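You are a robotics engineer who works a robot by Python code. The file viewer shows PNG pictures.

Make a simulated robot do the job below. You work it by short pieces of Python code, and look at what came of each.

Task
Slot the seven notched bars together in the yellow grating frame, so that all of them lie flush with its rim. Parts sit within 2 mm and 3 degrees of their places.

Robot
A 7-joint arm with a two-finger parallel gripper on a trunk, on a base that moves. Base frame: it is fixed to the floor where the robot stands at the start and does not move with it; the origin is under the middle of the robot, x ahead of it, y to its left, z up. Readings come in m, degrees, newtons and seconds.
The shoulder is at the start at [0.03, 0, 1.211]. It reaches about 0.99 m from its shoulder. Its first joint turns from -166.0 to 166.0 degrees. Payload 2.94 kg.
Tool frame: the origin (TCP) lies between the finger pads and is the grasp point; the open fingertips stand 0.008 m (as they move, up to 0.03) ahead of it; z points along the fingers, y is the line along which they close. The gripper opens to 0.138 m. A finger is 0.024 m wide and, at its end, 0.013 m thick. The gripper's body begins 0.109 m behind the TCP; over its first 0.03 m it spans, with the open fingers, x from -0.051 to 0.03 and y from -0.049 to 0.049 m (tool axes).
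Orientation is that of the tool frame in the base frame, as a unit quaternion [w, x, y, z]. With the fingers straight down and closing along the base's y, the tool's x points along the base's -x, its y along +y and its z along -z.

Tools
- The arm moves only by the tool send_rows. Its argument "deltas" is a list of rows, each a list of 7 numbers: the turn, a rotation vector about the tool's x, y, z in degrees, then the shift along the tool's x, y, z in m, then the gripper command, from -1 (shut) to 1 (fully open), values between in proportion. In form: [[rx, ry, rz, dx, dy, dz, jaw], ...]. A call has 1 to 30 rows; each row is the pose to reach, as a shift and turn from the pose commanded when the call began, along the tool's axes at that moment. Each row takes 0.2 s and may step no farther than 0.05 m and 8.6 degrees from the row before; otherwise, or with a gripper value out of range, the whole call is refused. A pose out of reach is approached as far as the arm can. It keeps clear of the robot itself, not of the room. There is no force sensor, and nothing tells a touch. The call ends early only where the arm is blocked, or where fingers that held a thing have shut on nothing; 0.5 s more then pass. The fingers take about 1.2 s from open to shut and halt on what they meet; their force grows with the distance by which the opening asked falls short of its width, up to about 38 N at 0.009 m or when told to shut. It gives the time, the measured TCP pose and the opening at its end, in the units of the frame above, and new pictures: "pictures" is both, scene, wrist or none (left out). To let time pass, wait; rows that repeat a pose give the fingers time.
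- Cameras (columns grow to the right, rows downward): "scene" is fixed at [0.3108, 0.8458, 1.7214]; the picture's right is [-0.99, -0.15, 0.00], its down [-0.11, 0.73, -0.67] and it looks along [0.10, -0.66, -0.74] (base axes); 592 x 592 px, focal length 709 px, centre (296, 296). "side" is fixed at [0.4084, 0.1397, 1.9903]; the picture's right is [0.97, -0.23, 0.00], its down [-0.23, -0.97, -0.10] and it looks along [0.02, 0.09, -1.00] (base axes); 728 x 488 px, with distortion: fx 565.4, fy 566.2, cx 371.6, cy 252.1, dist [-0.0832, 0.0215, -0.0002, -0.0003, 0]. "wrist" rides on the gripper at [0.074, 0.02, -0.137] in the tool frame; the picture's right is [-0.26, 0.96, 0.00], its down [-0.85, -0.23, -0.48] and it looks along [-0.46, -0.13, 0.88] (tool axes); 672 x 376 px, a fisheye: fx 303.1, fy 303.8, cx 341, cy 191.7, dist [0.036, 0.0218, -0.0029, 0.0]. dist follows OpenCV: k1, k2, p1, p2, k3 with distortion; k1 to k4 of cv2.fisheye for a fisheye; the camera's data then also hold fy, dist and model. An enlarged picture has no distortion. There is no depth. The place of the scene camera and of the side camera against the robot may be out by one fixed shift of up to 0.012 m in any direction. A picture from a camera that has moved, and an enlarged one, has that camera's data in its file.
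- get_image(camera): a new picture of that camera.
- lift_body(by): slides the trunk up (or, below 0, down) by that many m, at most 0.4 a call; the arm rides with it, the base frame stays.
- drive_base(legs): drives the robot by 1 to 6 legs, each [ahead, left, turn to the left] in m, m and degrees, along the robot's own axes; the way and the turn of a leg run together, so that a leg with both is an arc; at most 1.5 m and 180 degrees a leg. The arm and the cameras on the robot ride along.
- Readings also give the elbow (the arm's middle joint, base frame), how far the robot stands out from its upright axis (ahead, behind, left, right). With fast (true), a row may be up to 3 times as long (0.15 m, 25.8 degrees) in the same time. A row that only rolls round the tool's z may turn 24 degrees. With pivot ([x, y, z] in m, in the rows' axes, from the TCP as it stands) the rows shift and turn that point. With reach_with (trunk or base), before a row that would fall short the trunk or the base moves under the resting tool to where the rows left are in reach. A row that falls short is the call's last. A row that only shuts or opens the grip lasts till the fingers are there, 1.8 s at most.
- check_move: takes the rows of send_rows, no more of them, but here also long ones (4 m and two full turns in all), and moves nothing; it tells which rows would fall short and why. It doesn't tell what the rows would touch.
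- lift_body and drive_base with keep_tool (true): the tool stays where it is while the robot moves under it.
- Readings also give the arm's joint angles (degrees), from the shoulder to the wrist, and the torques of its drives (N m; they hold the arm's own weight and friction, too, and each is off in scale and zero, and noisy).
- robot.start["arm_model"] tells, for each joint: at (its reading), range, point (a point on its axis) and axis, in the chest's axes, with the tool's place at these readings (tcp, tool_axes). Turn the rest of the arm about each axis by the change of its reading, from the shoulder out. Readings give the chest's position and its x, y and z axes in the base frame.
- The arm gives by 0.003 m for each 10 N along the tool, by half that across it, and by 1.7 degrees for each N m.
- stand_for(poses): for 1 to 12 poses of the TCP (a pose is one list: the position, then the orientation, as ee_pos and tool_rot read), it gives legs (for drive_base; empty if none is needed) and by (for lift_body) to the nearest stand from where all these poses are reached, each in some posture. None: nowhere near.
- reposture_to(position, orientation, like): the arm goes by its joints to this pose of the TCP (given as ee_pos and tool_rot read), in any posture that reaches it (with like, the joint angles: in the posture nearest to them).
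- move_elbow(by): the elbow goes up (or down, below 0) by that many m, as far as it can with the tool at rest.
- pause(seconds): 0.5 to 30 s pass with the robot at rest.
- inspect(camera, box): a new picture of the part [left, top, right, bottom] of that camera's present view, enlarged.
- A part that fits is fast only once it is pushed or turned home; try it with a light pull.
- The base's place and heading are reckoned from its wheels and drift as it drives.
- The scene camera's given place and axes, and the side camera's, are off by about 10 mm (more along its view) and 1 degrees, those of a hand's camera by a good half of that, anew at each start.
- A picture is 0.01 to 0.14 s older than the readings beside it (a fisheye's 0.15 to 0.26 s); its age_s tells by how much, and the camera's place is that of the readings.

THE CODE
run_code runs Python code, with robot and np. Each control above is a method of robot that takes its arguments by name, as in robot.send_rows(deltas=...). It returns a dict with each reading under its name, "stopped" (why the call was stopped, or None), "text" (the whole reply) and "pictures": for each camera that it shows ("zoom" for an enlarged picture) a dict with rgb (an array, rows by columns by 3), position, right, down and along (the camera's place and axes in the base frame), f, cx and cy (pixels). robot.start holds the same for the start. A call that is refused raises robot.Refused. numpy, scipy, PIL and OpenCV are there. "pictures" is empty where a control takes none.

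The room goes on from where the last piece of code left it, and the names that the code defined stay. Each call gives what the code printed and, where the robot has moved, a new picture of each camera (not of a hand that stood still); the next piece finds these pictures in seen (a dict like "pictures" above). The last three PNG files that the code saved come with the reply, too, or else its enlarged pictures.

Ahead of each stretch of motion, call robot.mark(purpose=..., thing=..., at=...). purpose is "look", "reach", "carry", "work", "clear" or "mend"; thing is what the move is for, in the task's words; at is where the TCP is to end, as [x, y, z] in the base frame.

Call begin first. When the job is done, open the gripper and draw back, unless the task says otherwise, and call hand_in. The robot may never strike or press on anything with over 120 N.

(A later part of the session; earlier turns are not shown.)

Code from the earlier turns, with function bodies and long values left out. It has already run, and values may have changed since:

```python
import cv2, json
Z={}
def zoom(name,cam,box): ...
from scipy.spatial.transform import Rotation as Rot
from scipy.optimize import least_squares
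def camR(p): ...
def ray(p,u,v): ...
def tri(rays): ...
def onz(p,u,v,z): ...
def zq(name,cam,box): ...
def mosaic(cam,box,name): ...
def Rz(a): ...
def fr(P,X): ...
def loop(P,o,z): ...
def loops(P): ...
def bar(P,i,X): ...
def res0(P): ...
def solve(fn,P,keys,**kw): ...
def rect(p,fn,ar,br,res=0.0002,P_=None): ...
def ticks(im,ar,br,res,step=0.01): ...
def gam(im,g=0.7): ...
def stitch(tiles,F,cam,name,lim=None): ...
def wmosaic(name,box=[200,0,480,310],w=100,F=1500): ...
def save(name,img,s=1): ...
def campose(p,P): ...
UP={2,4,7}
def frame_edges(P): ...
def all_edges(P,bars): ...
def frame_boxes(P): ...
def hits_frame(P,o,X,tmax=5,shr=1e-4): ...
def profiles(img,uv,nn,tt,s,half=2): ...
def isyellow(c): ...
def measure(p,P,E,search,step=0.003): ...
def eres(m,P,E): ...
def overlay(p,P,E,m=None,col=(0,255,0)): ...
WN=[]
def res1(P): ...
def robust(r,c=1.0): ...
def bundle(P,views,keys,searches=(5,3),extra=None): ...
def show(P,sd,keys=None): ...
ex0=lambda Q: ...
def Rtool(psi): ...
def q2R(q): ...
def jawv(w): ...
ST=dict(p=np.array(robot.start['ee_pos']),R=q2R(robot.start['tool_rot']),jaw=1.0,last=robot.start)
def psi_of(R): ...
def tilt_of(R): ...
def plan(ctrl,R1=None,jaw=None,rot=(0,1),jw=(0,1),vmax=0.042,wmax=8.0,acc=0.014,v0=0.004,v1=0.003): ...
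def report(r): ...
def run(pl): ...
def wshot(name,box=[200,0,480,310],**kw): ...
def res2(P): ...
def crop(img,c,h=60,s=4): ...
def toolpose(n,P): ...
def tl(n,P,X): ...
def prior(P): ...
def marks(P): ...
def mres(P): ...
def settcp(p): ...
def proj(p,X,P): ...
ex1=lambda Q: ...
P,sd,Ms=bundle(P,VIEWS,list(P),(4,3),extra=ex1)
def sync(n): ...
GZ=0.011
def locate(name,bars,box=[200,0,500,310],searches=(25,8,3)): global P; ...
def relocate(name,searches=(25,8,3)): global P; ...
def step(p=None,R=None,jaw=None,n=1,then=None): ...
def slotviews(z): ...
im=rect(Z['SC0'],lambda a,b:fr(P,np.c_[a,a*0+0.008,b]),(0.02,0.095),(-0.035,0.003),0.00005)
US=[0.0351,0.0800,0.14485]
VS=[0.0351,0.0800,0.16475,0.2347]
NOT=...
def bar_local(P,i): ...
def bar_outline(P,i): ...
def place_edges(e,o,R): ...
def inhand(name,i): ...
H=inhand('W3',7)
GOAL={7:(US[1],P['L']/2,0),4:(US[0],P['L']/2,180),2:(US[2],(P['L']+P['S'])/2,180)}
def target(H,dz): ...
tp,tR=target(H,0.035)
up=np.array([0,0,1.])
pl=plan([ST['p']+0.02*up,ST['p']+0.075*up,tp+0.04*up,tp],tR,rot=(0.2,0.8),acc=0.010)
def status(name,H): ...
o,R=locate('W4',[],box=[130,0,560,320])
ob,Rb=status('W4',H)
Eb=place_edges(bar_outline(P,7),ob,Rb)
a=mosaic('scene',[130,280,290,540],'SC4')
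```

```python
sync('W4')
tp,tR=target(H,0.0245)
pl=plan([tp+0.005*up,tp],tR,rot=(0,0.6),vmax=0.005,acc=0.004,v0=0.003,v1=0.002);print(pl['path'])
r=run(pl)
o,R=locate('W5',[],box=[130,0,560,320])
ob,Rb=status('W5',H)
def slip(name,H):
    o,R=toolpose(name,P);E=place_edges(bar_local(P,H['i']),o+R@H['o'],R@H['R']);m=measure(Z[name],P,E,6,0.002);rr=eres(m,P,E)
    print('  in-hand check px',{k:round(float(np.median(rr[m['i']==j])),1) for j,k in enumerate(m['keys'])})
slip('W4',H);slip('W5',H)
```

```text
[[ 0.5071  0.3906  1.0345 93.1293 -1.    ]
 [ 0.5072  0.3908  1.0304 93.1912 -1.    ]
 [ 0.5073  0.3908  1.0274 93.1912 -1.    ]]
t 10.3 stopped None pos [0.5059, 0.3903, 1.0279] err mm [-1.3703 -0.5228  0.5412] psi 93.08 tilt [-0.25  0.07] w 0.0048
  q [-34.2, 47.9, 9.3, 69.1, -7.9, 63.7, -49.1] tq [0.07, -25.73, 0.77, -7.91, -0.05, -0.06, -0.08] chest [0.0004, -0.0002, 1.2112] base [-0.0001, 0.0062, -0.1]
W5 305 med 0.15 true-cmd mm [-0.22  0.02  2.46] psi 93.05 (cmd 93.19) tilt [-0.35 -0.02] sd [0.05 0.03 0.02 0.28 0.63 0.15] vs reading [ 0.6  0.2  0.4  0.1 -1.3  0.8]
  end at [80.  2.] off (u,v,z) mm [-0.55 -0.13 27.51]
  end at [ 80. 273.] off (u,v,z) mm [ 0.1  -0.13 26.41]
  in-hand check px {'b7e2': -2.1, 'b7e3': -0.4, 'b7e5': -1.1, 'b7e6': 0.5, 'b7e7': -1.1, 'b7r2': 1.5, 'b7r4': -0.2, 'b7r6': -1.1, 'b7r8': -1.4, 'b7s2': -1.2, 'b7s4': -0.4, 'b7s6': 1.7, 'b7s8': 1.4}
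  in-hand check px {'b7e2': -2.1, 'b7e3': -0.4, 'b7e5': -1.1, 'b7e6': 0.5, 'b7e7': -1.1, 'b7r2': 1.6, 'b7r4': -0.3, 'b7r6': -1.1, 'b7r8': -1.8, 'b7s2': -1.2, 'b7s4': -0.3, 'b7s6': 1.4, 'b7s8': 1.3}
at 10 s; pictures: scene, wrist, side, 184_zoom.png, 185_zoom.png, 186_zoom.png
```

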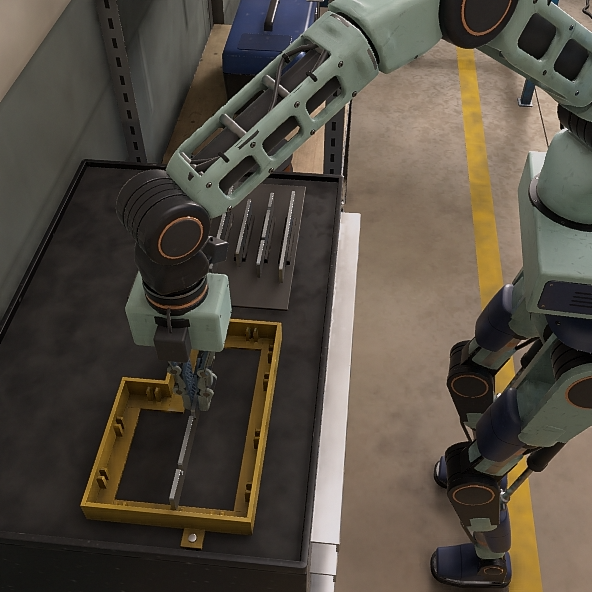

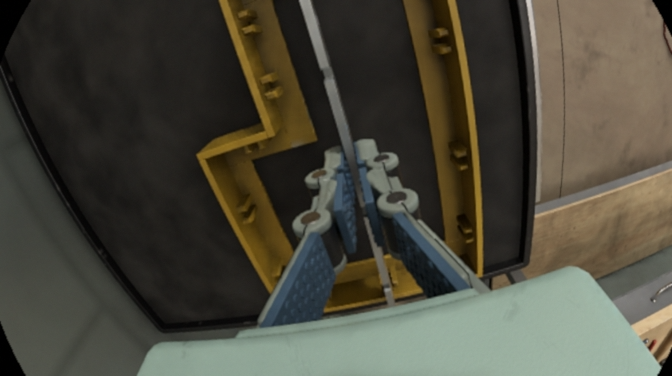

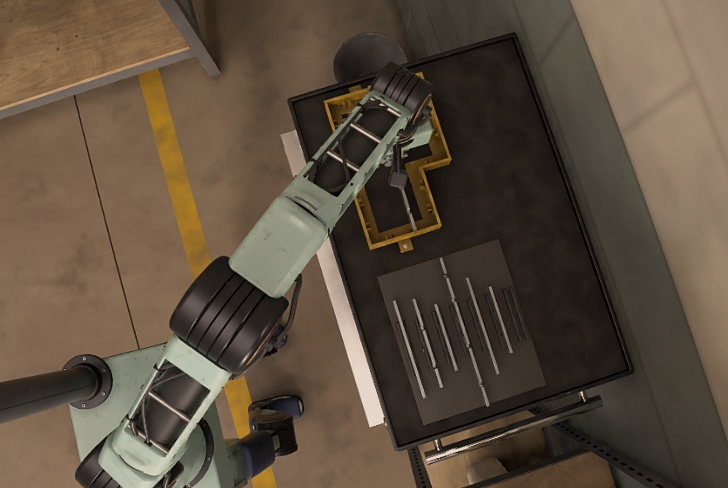

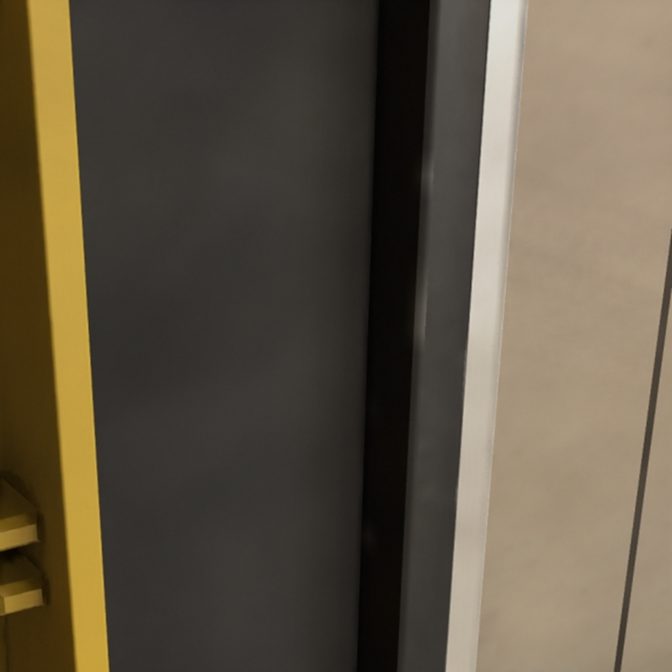

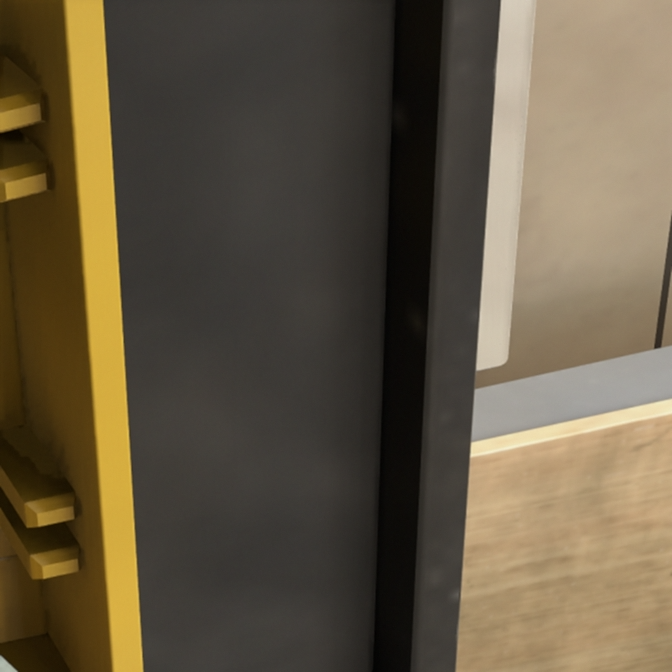

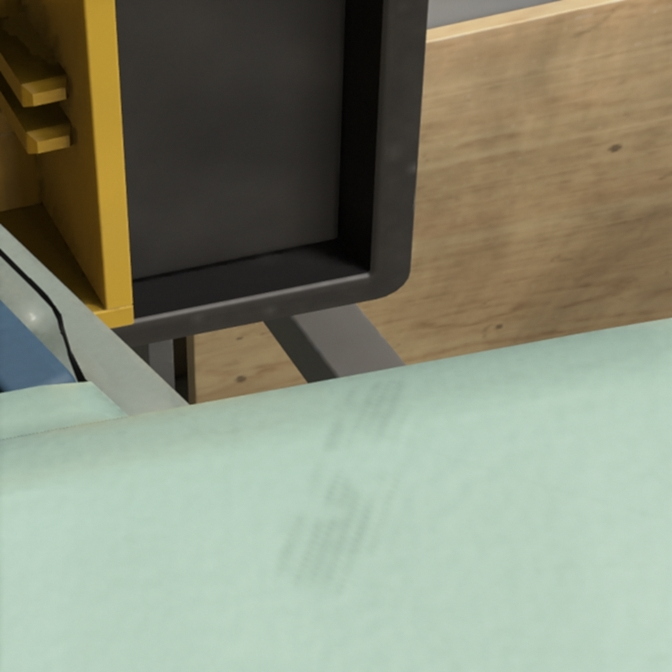

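```python
Eb=place_edges(bar_outline(P,7),ob,Rb)
a=zq('SC5','scene',[130,430,228,528]);a['name']='SC5';b=zq('SI5','side',[350,180,470,260]);b['name']='SI5'
print(a['age_s'],b['age_s'])
o2,R2=locate('W5b',[],box=[130,0,560,320]);status('W5b',H)
print(robot.get_image(camera='wrist')['pictures']['wrist']['age_s'])
save('SC5',overlay(a,P,Eb),2);save('SI5',overlay(b,P,Eb),2)
for n in WN: print(n,Z[n]['tcp'],Z[n]['rd']['ee_pos'],toolpose(n,P)[0],Z[n].get('cmd',[0])[0])
```

```text
0.098 0.066
W5b 305 med 0.15 true-cmd mm [-0.22  0.02  2.46] psi 93.05 (cmd 93.19) tilt [-0.35 -0.02] sd [0.05 0.03 0.02 0.28 0.63 0.15] vs reading [ 0.6  0.2  0.4  0.1 -1.3  0.8]
  end at [80.  2.] off (u,v,z) mm [-0.55 -0.13 27.51]
  end at [ 80. 273.] off (u,v,z) mm [ 0.1  -0.13 26.41]
0.236
W0 [0.28   0.3309 1.2527] [0.2787, 0.3319, 1.2519] [0.2818 0.3302 1.2517] 0
W1 [0.6629 0.0717 1.0454] [0.6618, 0.0724, 1.046] [0.6613 0.0723 1.0464] [0.6589 0.0727 1.0474]
W2 [0.6588 0.0659 1.0028] [0.658, 0.0645, 1.0025] [0.6596 0.0663 1.0021] [0.6582 0.0664 1.0026]
W3 [0.6582 0.0659 1.0035] [0.6548, 0.0663, 1.0034] [0.6573 0.0672 1.0029] [0.6582 0.0664 1.0021]
W4 [0.5061 0.3894 1.04  ] [0.5055, 0.3912, 1.0383] [0.5068 0.3903 1.0381] [0.5073 0.3908 1.0379]
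W5 [0.5065 0.3906 1.0294] [0.5059, 0.3903, 1.0279] [0.507  0.3908 1.0298] [0.5073 0.3908 1.0274]
W5b [0.5065 0.3906 1.0294] [0.5059, 0.3903, 1.0279] [0.507  0.3908 1.0298] [0.5073 0.3908 1.0274]
at 10 s; pictures: SC5.png, SI5.png
```

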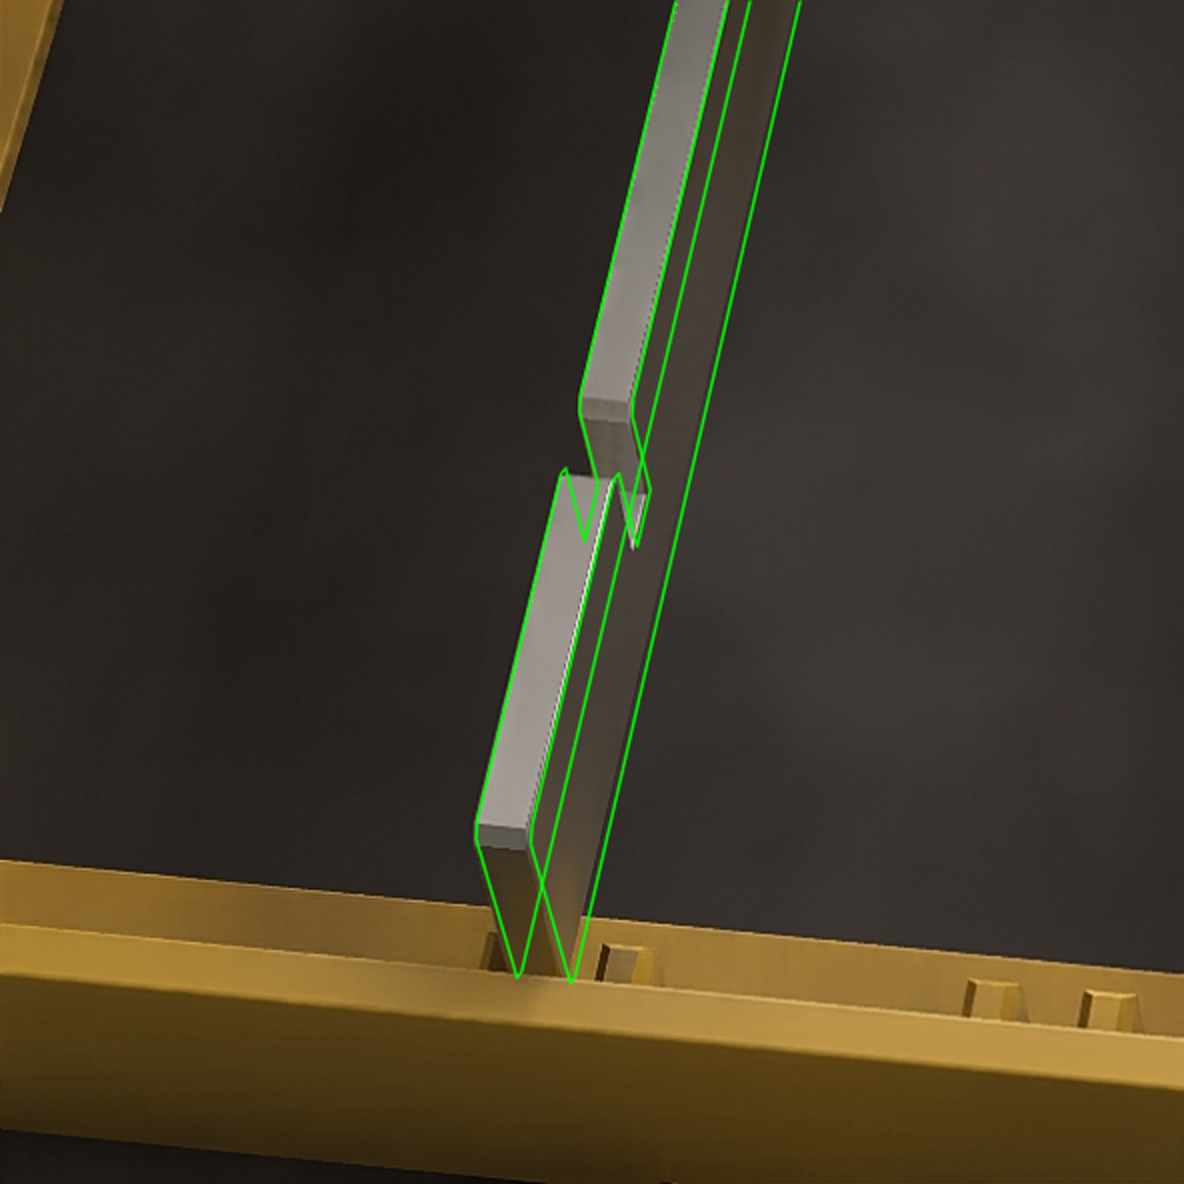

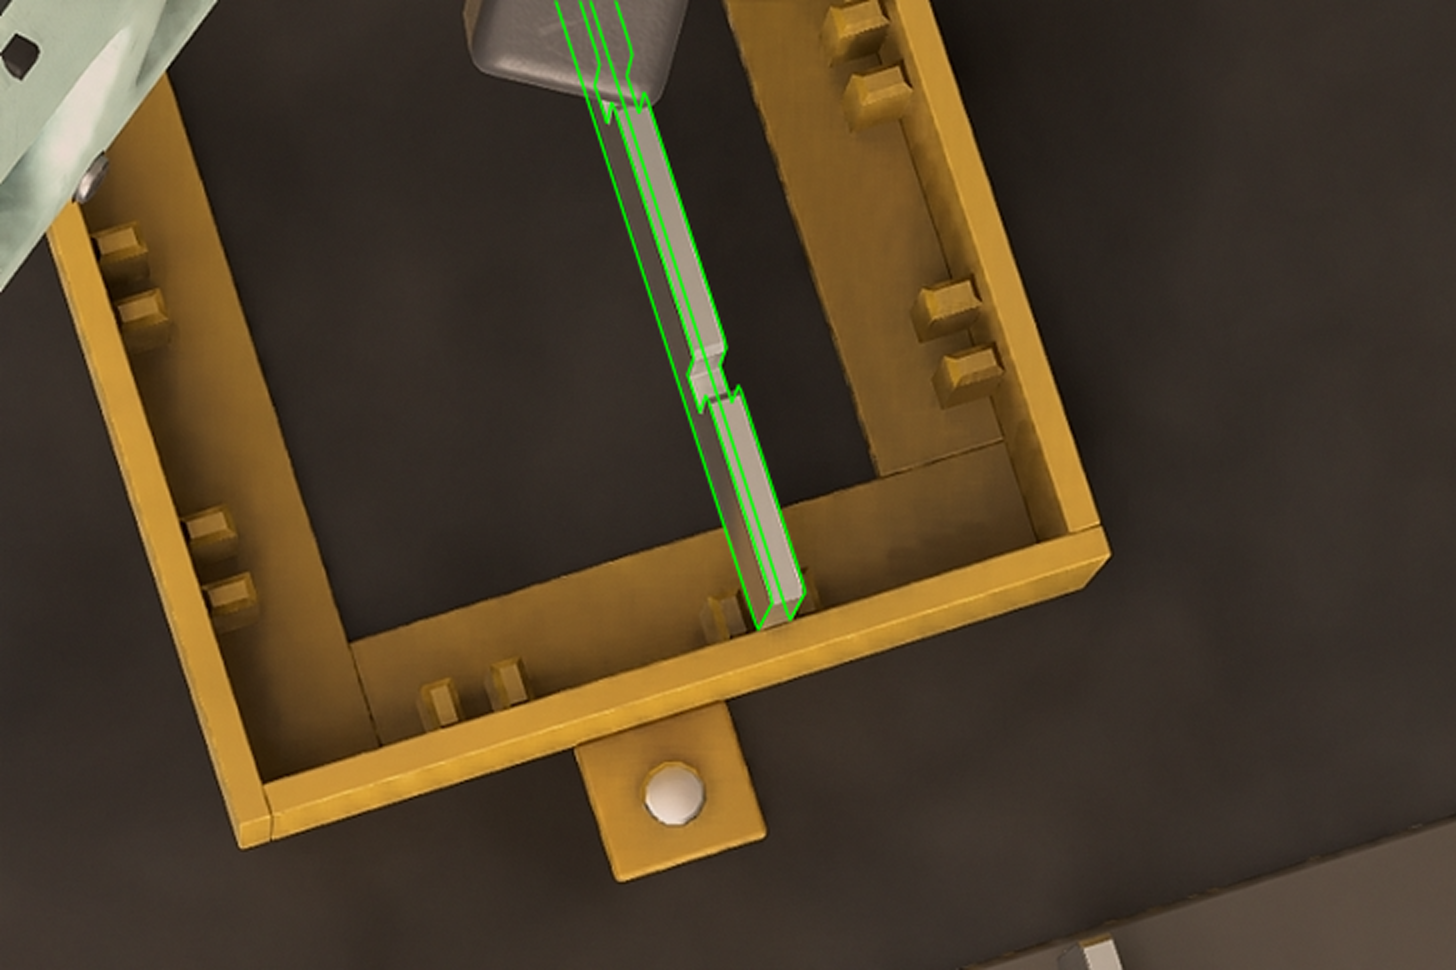

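```python
WN.remove('W5b')
sync('W5')
tp,tR=target(H,0.015)
pl=plan([tp+0.007*up,tp],tR,rot=(0,0.5),vmax=0.005,acc=0.004,v0=0.003,v1=0.002)
r=run(pl)
o,R=locate('W6',[],box=[130,0,560,320]);ob,Rb=status('W6',H);slip('W6',H)
save('ov',Z['W6']['rgb'],0.3)
```

```text
t 11.3 stopped None pos [0.5069, 0.3911, 1.0158] err mm [-0.3703  0.2772 -2.0588] psi 93.40 tilt [-0.09  0.24] w 0.0048
  q [-33.9, 48.8, 9.5, 69.7, -7.8, 62.3, -49.5] tq [1.25, -26.23, 0.41, -7.51, -0.36, -0.12, -0.06] chest [0.0002, -0.0003, 1.2112] base [-0.0001, 0.0062, -0.1]
W6 309 med 0.13 true-cmd mm [ 0.32  0.09 -1.83] psi 93.34 (cmd 93.19) tilt [-0.07  0.27] sd [0.05 0.03 0.02 0.32 0.74 0.15] vs reading [ 1.1  1.  -0.9 -1.5 -0.   1.8]
  end at [80.  2.] off (u,v,z) mm [ 0.49  0.12 13.02]
  end at [ 80. 273.] off (u,v,z) mm [-0.24  0.12 13.33]
  in-hand check px {'b7e2': -2.1, 'b7e3': -0.6, 'b7e5': -1.1, 'b7e6': 0.4, 'b7e7': -0.8, 'b7r2': -2.8, 'b7r4': -3.5, 'b7r6': -4.3, 'b7r8': -4.7, 'b7s2': 3.0, 'b7s4': 3.5, 'b7s6': 4.2, 'b7s8': -2.7}
at 11 s; pictures: scene, wrist, side, ov.png
```

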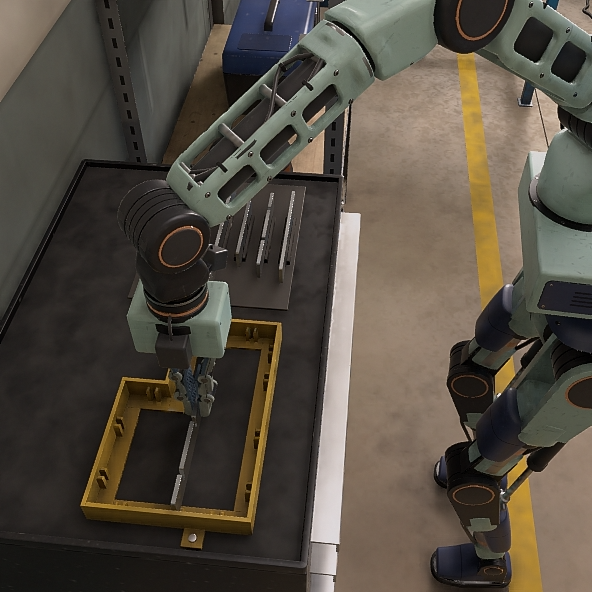

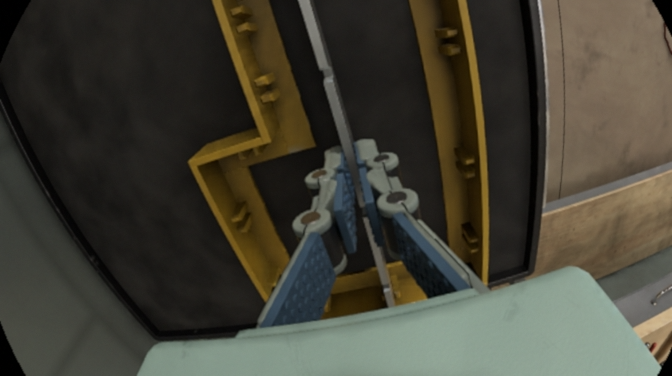

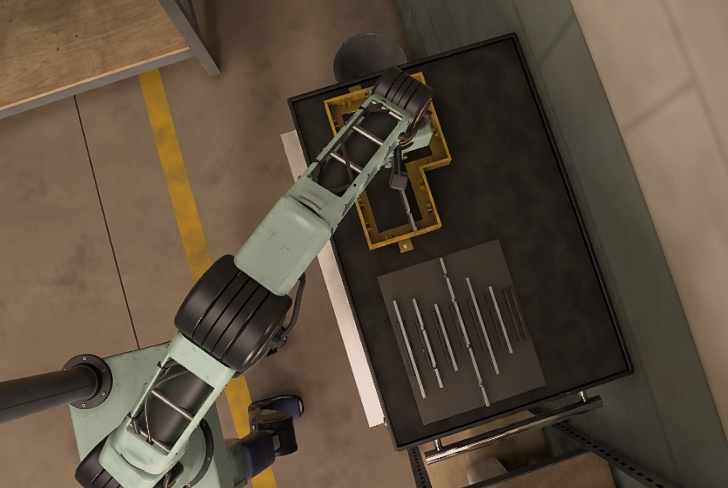

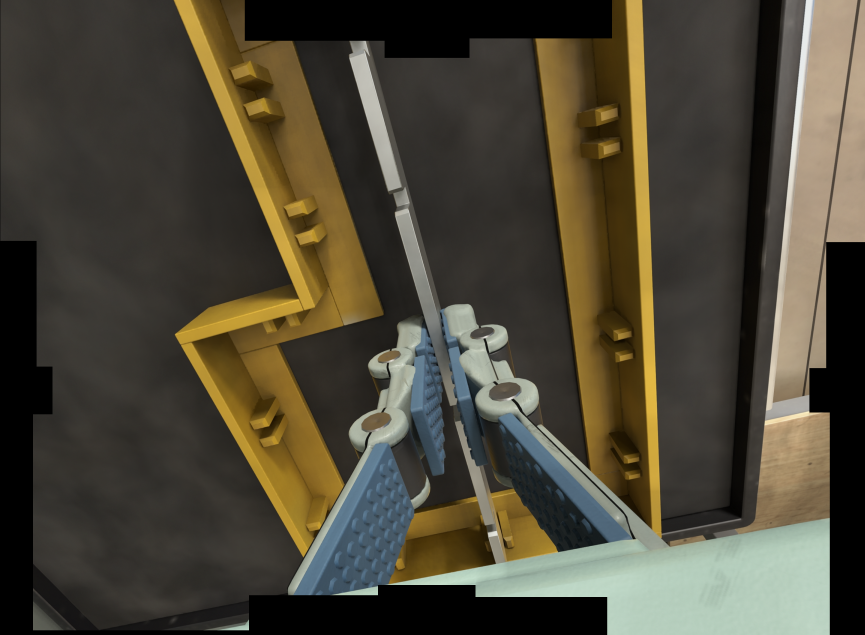

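```python
sync('W6')
U=Rz(P['fa'])[:,0];V=Rz(P['fa'])[:,1]
tp,tR=target(H,-0.002);tp=tp-0.0003*U
robot.mark(purpose='work',thing='first long notched bar',at=[float(x) for x in target(H,0)[0]])
pl=plan([tp+0.008*up,tp],tR,rot=(0,0.5),vmax=0.006,acc=0.004,v0=0.003,v1=0.002)
r=run(pl)
o,R=locate('W7',[],box=[130,0,560,320]);ob,Rb=status('W7',H);slip('W7',H)
def goal_edges(i,fn=bar_outline):
    u,v,a=GOAL[i];return place_edges(fn(P,i),fr(P,[u,v,0])[0],Rz(P['fa']+np.radians(a)))
a=zq('SC5','scene',[130,430,228,528]);b=zq('SI5','side',[350,180,470,260])
save('SC5',np.hstack([a['rgb'],overlay(a,P,goal_edges(7,bar_local))]));save('SI5',np.hstack([b['rgb'],overlay(b,P,goal_edges(7,bar_local))]))
```

```text
t 12.4 stopped None pos [0.5059, 0.3903, 1.0046] err mm [-1.0708 -0.5051  3.7412] psi 93.49 tilt [ 0.   -0.16] w 0.0048
  q [-34.1, 49.5, 9.3, 70.7, -8.2, 60.3, -49.1] tq [0.21, -22.68, 0.44, -7.09, -0.27, -0.5, -0.05] chest [-0.0001, -0.0005, 1.2113] base [-0.0001, 0.0062, -0.1]
W7 309 med 0.16 true-cmd mm [ 0.29 -0.04  2.07] psi 93.33 (cmd 93.19) tilt [ 0.03 -0.11] sd [0.04 0.03 0.02 0.32 0.73 0.16] vs reading [ 0.8 -1.  -0.8 -1.1  3.4  0.4]
  end at [80.  2.] off (u,v,z) mm [ 0.41  0.04 -0.26]
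  end at [ 80. 273.] off (u,v,z) mm [-0.27  0.04  0.39]
  in-hand check px {'b7e2': -2.0, 'b7e3': -0.7, 'b7e5': -1.2, 'b7e6': 0.4, 'b7e7': -0.8, 'b7r2': -2.9, 'b7r4': -3.5, 'b7r6': -4.3, 'b7r8': -4.6, 'b7s2': 2.9, 'b7s4': 3.4, 'b7s6': 4.1, 'b7s8': -2.8}
at 12 s; pictures: scene, wrist, side, SC5.png, SI5.png
```

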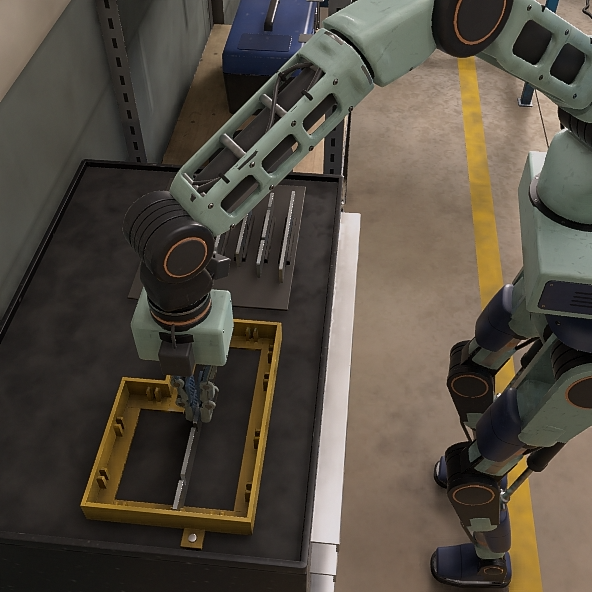

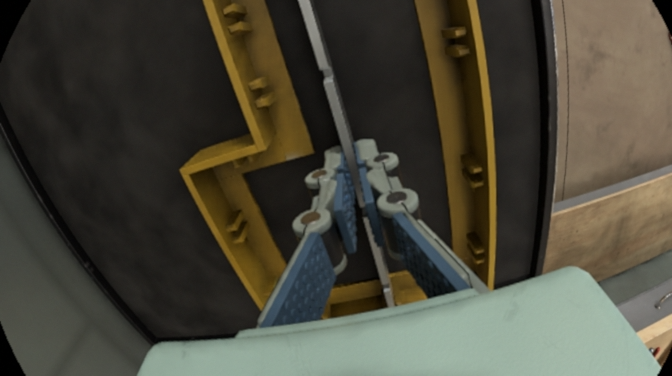

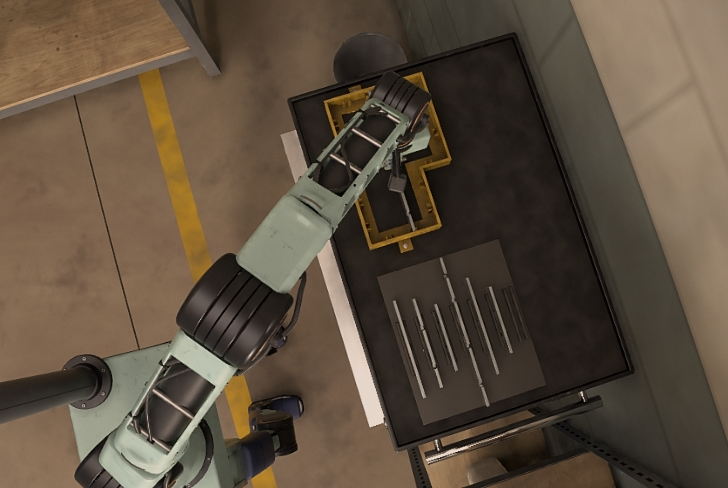

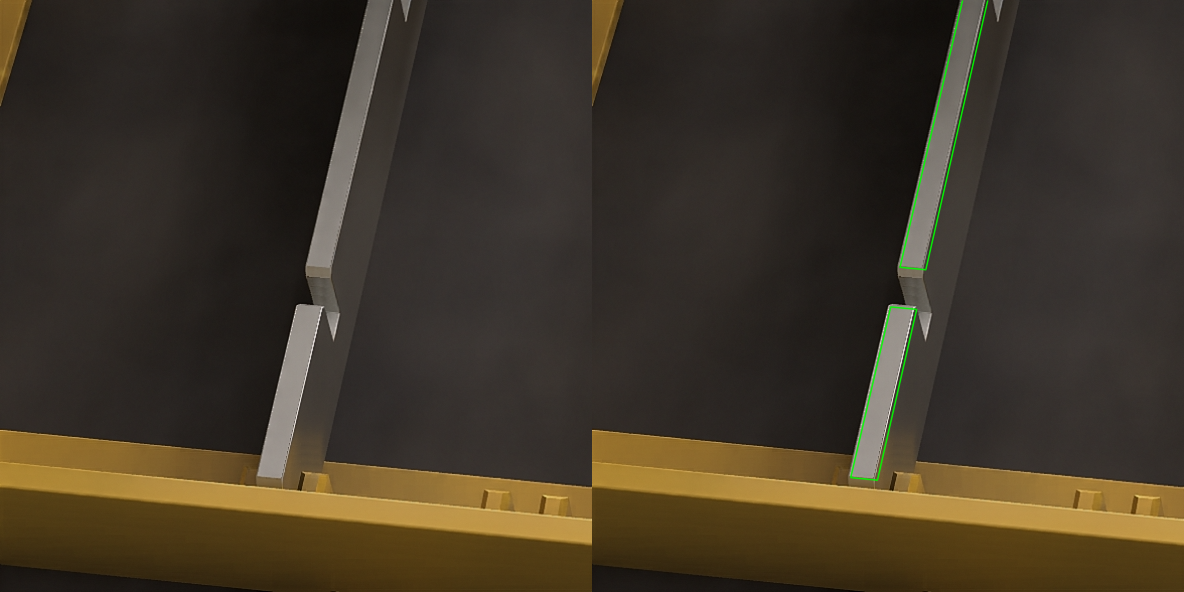

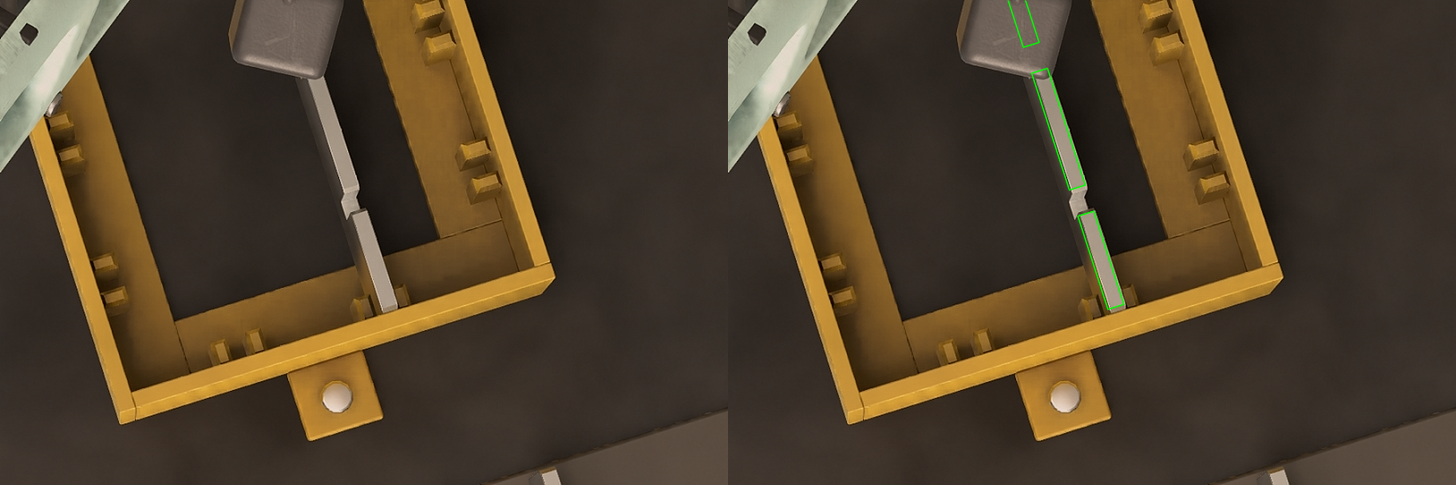

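```python
OPEN=jawv(0.022)
TRAY=[1,2,3,4,5,6]
def release_and_reach(prev,i,thing,psi_off,along=0.,hz=0.075):
    g=bar(P,i,[0,along,GZ])[0]
    robot.mark(purpose='clear',thing=prev,at=[float(x) for x in ST['p']])
    r=run(step(jaw=OPEN))
    assert r['width']>0.015 and not r['stopped']
    robot.mark(purpose='reach',thing=thing,at=[float(x) for x in g])
    pl=plan([ST['p']+0.02*up,ST['p']+hz*up,g+hz*up,g+0.02*up,g],Rtool(np.degrees(P[f'b{i}a'])+psi_off),rot=(0.1,0.88),acc=0.010)
    print(pl['path']);run(pl);return g
g=release_and_reach('first long notched bar',4,'second long notched bar',90)
o,R=locate('W8',TRAY,box=[130,0,560,320])
print('bar in tool',R.T@(bar(P,4,[0,0,0])[0]-o))
save('ov',overlay(Z['W8'],P,{},Z['W8']['m']),0.4)
```

```text
t 13.0 stopped None pos [0.5063, 0.3916, 1.0014] err mm [-0.6708  0.7949  0.5412] psi 93.49 tilt [ 0.   -0.16] w 0.0219
  q [-34.1, 49.7, 9.2, 70.8, -8.2, 60.0, -49.1] tq [0.36, -24.55, 0.77, -6.54, 0.0, -0.19, -0.1] chest [0.0001, -0.0004, 1.2112] base [-0.0001, 0.0062, -0.1]
[[ 0.507   0.3908  1.0091 93.1912 -0.6812]
 [ 0.507   0.3908  1.0261 93.1912 -0.6812]
 [ 0.5071  0.39    1.052  93.1915 -0.6812]
 [ 0.5116  0.3601  1.0671 93.2043 -0.6812]
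 [ 0.5174  0.3214  1.0728 93.2289 -0.6812]
 [ 0.5232  0.2824  1.0754 93.2535 -0.6812]
 [ 0.5291  0.2433  1.0765 93.2781 -0.6812]
 [ 0.5349  0.2042  1.0767 93.3027 -0.6812]
 [ 0.5408  0.1651  1.0759 93.3273 -0.6812]
 [ 0.5467  0.126   1.0735 93.3519 -0.6812]
 [ 0.5525  0.0875  1.0677 93.3752 -0.6812]
 [ 0.5565  0.0603  1.051  93.3813 -0.6812]
 [ 0.5565  0.0603  1.026  93.3813 -0.6812]
 [ 0.5565  0.0603  1.0098 93.3813 -0.6812]
 [ 0.5565  0.0603  1.0026 93.3813 -0.6812]]
t 16.4 stopped None pos [0.5561, 0.061, 1.0033] err mm [-0.4265  0.7177  0.7291] psi 93.49 tilt [ 0.   -0.16] w 0.0219
  q [-1.9, 36.8, 6.3, 94.5, -5.0, 48.9, -83.1] tq [0.21, -20.75, 0.31, -5.78, -0.09, -0.19, -0.07] chest [0.0001, -0.0004, 1.2112] base [-0.0001, 0.0062, -0.1]
W8 551 med 0.22 true-cmd mm [0.68 0.69 1.94] psi 93.33 (cmd 93.38) tilt [ 0.07 -0.09] sd [0.01 0.03 0.02 0.3  0.3  0.11] vs reading [ 0.6  0.9  2.2  1.4  0.8 -0.8]
bar in tool [0.0007 0.0007 0.0129]
at 16 s; pictures: scene, wrist, side, ov.png
```

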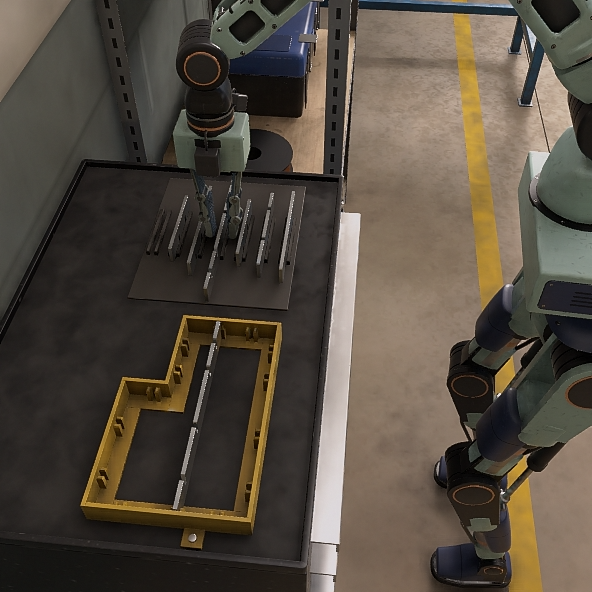

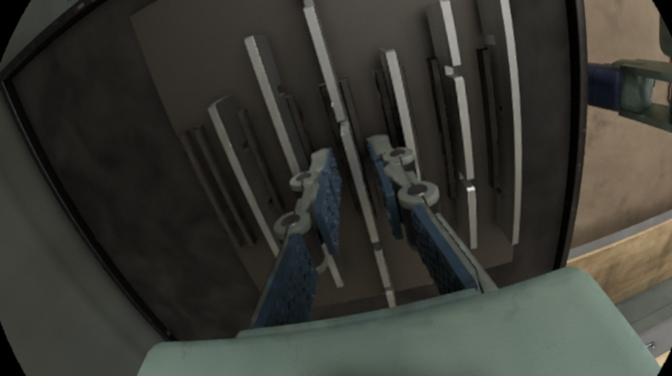

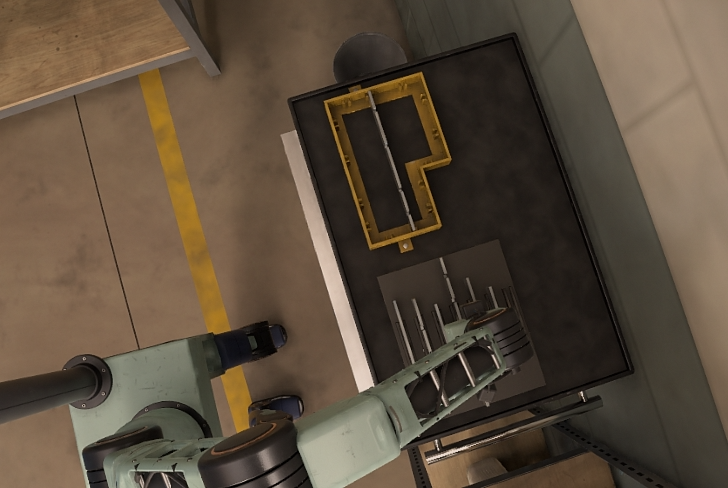

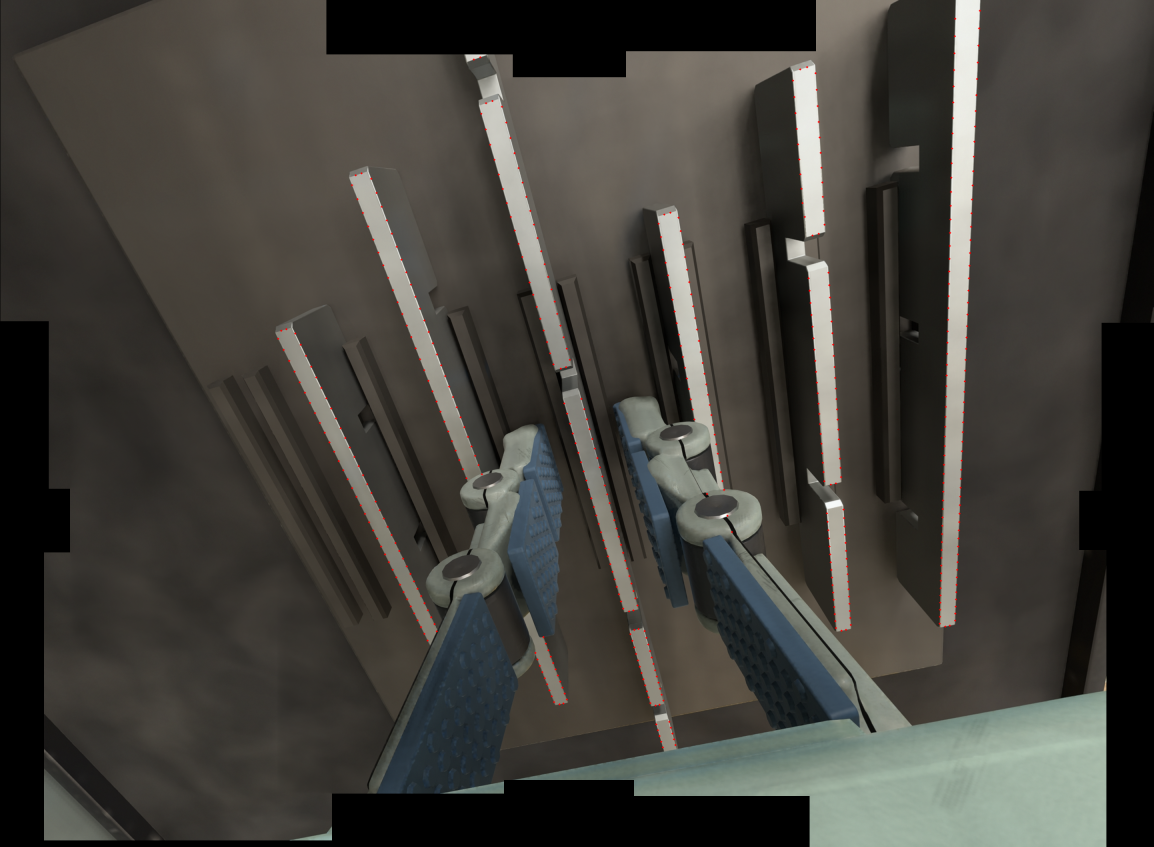

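```python
def grip(name,i):
    global H
    r=run(step(jaw=-1));TRAY.remove(i)
    locate(name,TRAY,box=[130,0,560,320]);H=inhand(name,i)
    o,R=toolpose(name,P)
    save('ov',overlay(Z[name],P,place_edges(bar_local(P,i),o+R@H['o'],R@H['R'])),0.4)
grip('W9',4)
def blend(n,k=0.6):
    o,R=toolpose(n,P);ST['p']=ST['p']+k*(o-ST['p']);ST['R']=Rot.from_rotvec(k*Rot.from_matrix(R@ST['R'].T).as_rotvec()).as_matrix()@ST['R']
blend('W9')
tp,tR=target(H,0.035)
pl=plan([ST['p']+0.02*up,ST['p']+0.08*up,tp+0.04*up,tp],tR,rot=(0.09,0.97),acc=0.014,wmax=8.5,vmax=0.046);print(len(pl['rows']));print(pl['path'])
print(robot.check_move(deltas=pl['rows'][:30])['text'])
```

```text
t 17.2 stopped None pos [0.556, 0.0609, 1.0034] err mm [-0.5265  0.6177  0.8291] psi 93.49 tilt [ 0.   -0.16] w 0.0049
  q [-1.9, 36.7, 6.3, 94.5, -5.0, 48.8, -83.0] tq [0.33, -19.72, 0.39, -6.48, -0.02, 0.05, -0.11] chest [0.0001, -0.0004, 1.2112] base [-0.0001, 0.0062, -0.1]
W9 445 med 0.27 true-cmd mm [ 0.21  0.59 -0.33] psi 93.34 (cmd 93.38) tilt [ 0.03 -0.25] sd [0.01 0.03 0.02 0.32 0.34 0.15] vs reading [ 0.2  1.  -0.2  0.8 -1.2 -0.5]
in hand 172 med 0.23 corr [-0.18 -1.06 -0.06] pos [ 0.52 -0.18 10.67] axis [-1.      0.0011  0.0003] [('b4e1', np.float64(0.4)), ('b4e1', np.float64(0.3)), ('b4e2', np.float64(-1.0)), ('b4e2', np.float64(-0.9)), ('b4e3', np.float64(-0.7)), ('b4e3', np.float64(-0.7)), ('b4e5', np.float64(-0.7)), ('b4e5', np.float64(-0.8)), ('b4e6', np.float64(0.5)), ('b4e6', np.float64(0.4)), ('b4e7', np.float64(-0.8)), ('b4e7', np.float64(-0.9))]
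26
[[  0.5567   0.0606   1.0129  93.3592  -1.    ]
 [  0.5567   0.0606   1.0368  93.3592  -1.    ]
 [  0.5544   0.0686   1.064   88.2216  -1.    ]
 [  0.5499   0.084    1.0704  79.9339  -1.    ]
 [  0.5459   0.0978   1.0736  71.6394  -1.    ]
 [  0.5419   0.1118   1.0758  63.3449  -1.    ]
 [  0.5378   0.1259   1.0773  55.0504  -1.    ]
 [  0.5337   0.14     1.0784  46.7559  -1.    ]
 [  0.5296   0.1541   1.0791  38.4614  -1.    ]
 [  0.5256   0.1682   1.0796  30.1669  -1.    ]
 [  0.5215   0.1824   1.0799  21.8723  -1.    ]
 [  0.5174   0.1965   1.08    13.5778  -1.    ]
 [  0.5133   0.2106   1.08     5.2833  -1.    ]
 [  0.5092   0.2248   1.0798  -3.0112  -1.    ]
 [  0.5051   0.2389   1.0795 -11.3057  -1.    ]
 [  0.5011   0.253    1.079  -19.6002  -1.    ]
 [  0.497    0.2672   1.0783 -27.8947  -1.    ]
 [  0.4929   0.2813   1.0774 -36.1893  -1.    ]
 [  0.4888   0.2953   1.0761 -44.4838  -1.    ]
 [  0.4848   0.3094   1.0746 -52.7783  -1.    ]
 [  0.4807   0.3234   1.0725 -61.0728  -1.    ]
 [  0.4767   0.3373   1.0699 -69.3673  -1.    ]
 [  0.4726   0.3514   1.0663 -77.6349  -1.    ]
 [  0.4678   0.368    1.06   -84.3344  -1.    ]
 [  0.4631   0.3843   1.0464 -86.6702  -1.    ]
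 [  0.4624   0.3867   1.0372 -86.6702  -1.    ]]
would fall short: row 25, 26 (row 25: joint 7 at its end (1 is at the shoulder); short by 0.002 m and 19.0 degrees; another posture of the arm reaches the last pose; with reach_with the robot looks for a place from which the rows are in reach)
at 17 s; pictures: scene, wrist, side, ov.png
```

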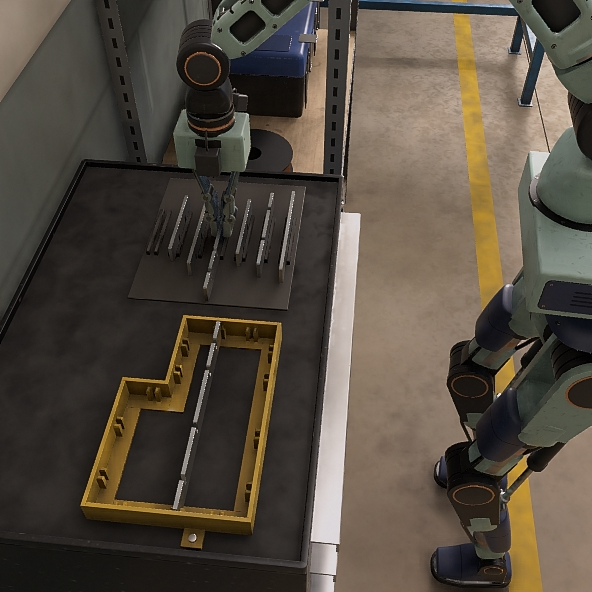

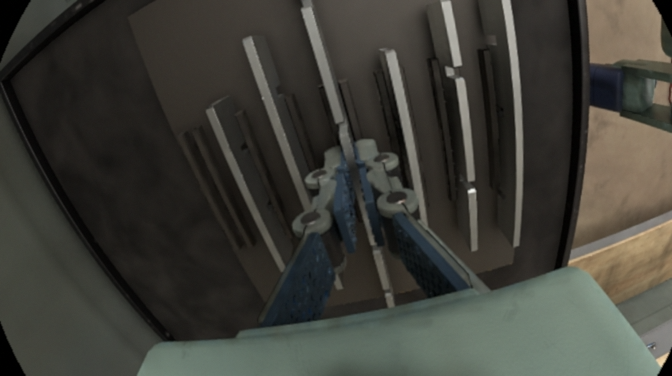

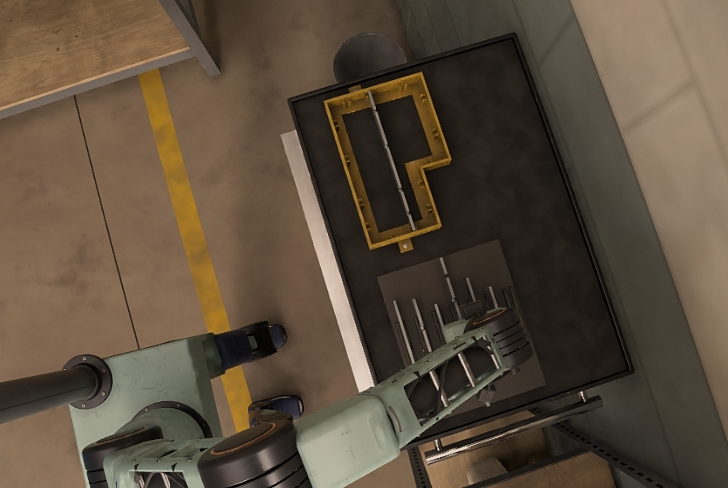

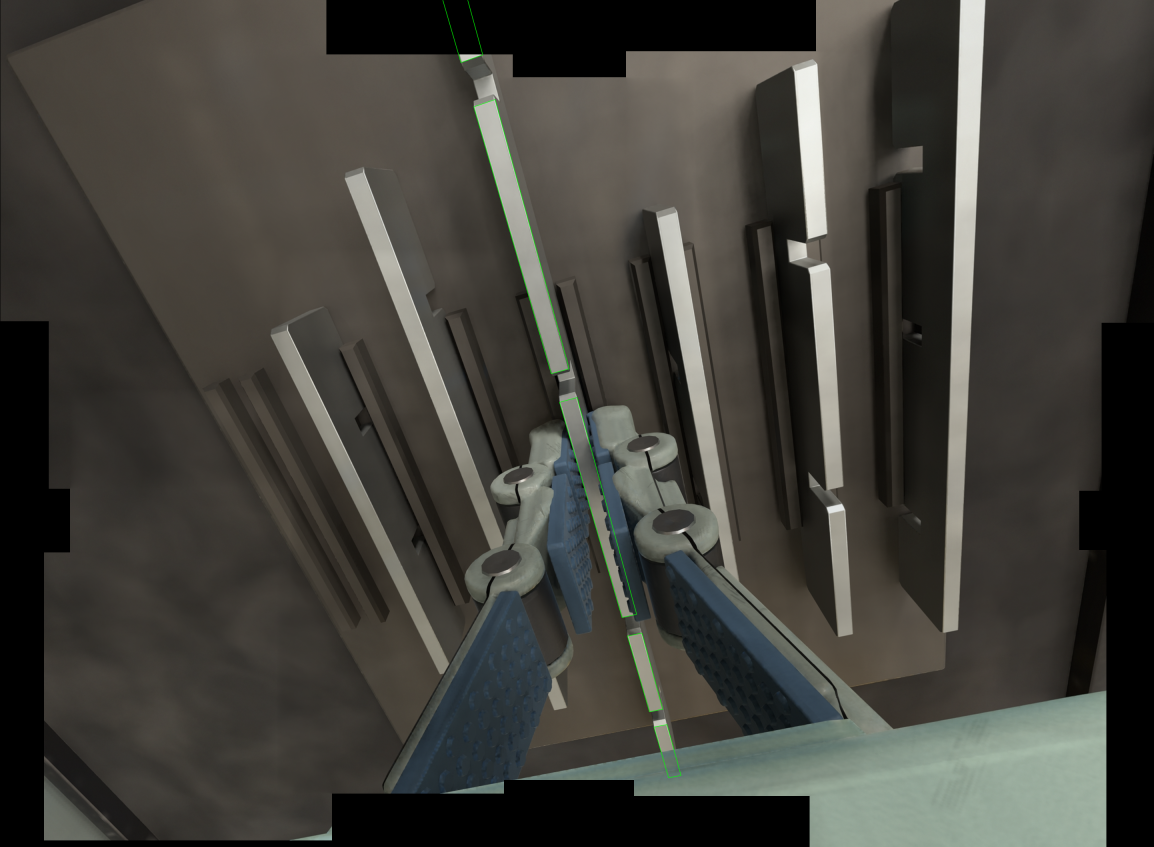

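```python
_plan=plan
def plan(*a,**k):
    pl=_plan(*a,**k);prev=np.zeros(3)
    for row in pl['rows']:
        v=np.array(row[:3]);n=np.linalg.norm(v)
        if n>90 and v@prev<0: v=v/n*(n-360)
        row[:3]=[float(x) for x in v];prev=v
    return pl
def carry(thing,name,rot=(0.09,0.93)):
    tp,tR=target(H,0.035)
    pl=plan([ST['p']+0.02*up,ST['p']+0.08*up,tp+0.04*up,tp+0.008*up,tp],tR,rot=rot,acc=0.012,wmax=8.4,vmax=0.045)
    c=robot.check_move(deltas=pl['rows'])['text'];print(len(pl['rows']),c);print(pl['path'][[0,1,2,3,-4,-3,-2,-1]])
    assert c.startswith('every row')
    robot.mark(purpose='carry',thing=thing,at=[float(x) for x in target(H,0)[0]])
    run(pl);return look(name)
def look(name):
    locate(name,[],box=[130,0,560,320]);ob,Rb=status(name,H);slip(name,H)
    Eb=place_edges(bar_outline(P,H['i']),ob,Rb)
    save('ov',overlay(Z[name],P,Eb,Z[name]['m']),0.4);return Eb
Eb=carry('second long notched bar','W10')
a=mosaic('scene',[170,280,290,540],'SC4');save('SC4',overlay(a,P,Eb),0.7)
b=zq('SI5','side',[350,180,470,260]);save('SI5',overlay(b,P,Eb))
```

```text
27 every row is in reach
[[  0.5567   0.0606   1.012   93.3592  -1.    ]
 [  0.5567   0.0606   1.0332  93.3592  -1.    ]
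 [  0.5553   0.0653   1.0616  89.8848  -1.    ]
 [  0.5507   0.0813   1.0696  81.9132  -1.    ]
 [  0.4703   0.3593   1.0721 -82.2886  -1.    ]
 [  0.4632   0.3841   1.0651 -86.6702  -1.    ]
 [  0.4624   0.3867   1.0459 -86.6702  -1.    ]
 [  0.4624   0.3867   1.0372 -86.6702  -1.    ]]
t 23.2 stopped None pos [0.4615, 0.3851, 1.0368] err mm [-0.9242 -1.5931 -0.4156] psi -86.44 tilt [0. 0.] w 0.0049
  q [-57.8, 43.1, -25.4, 80.4, 19.6, 60.8, 115.3] tq [0.25, -23.99, -2.24, -7.29, -0.05, -0.02, -0.11] chest [0.0003, -0.0003, 1.2112] base [-0.0001, 0.0062, -0.1]
W10 255 med 0.10 true-cmd mm [ 0.07 -3.28 -0.31] psi -86.54 (cmd -86.67) tilt [-0.03  0.01] sd [0.07 0.06 0.09 0.46 0.93 0.22] vs reading [-0.1 -2.  -0.5 -0.9 -2.1  1. ]
  end at [ 35. 273.] off (u,v,z) mm [-0.43 -3.29 34.66]
  end at [35.  2.] off (u,v,z) mm [ 0.16 -3.29 34.72]
  in-hand check px {'b4e2': -1.1, 'b4e3': -0.7, 'b4e4': 0.3, 'b4e5': -0.7, 'b4e6': 0.4, 'b4e7': -0.8, 'b4e8': 0.4, 'b4r0': -0.9, 'b4r2': -0.5, 'b4r4': -0.0, 'b4r6': 0.6, 'b4r8': 0.8, 'b4s2': 0.6, 'b4s4': 0.4, 'b4s6': -0.2, 'b4s8': -0.4}
at 23 s; pictures: scene, wrist, side, ov.png, SC4.png, SI5.png
```

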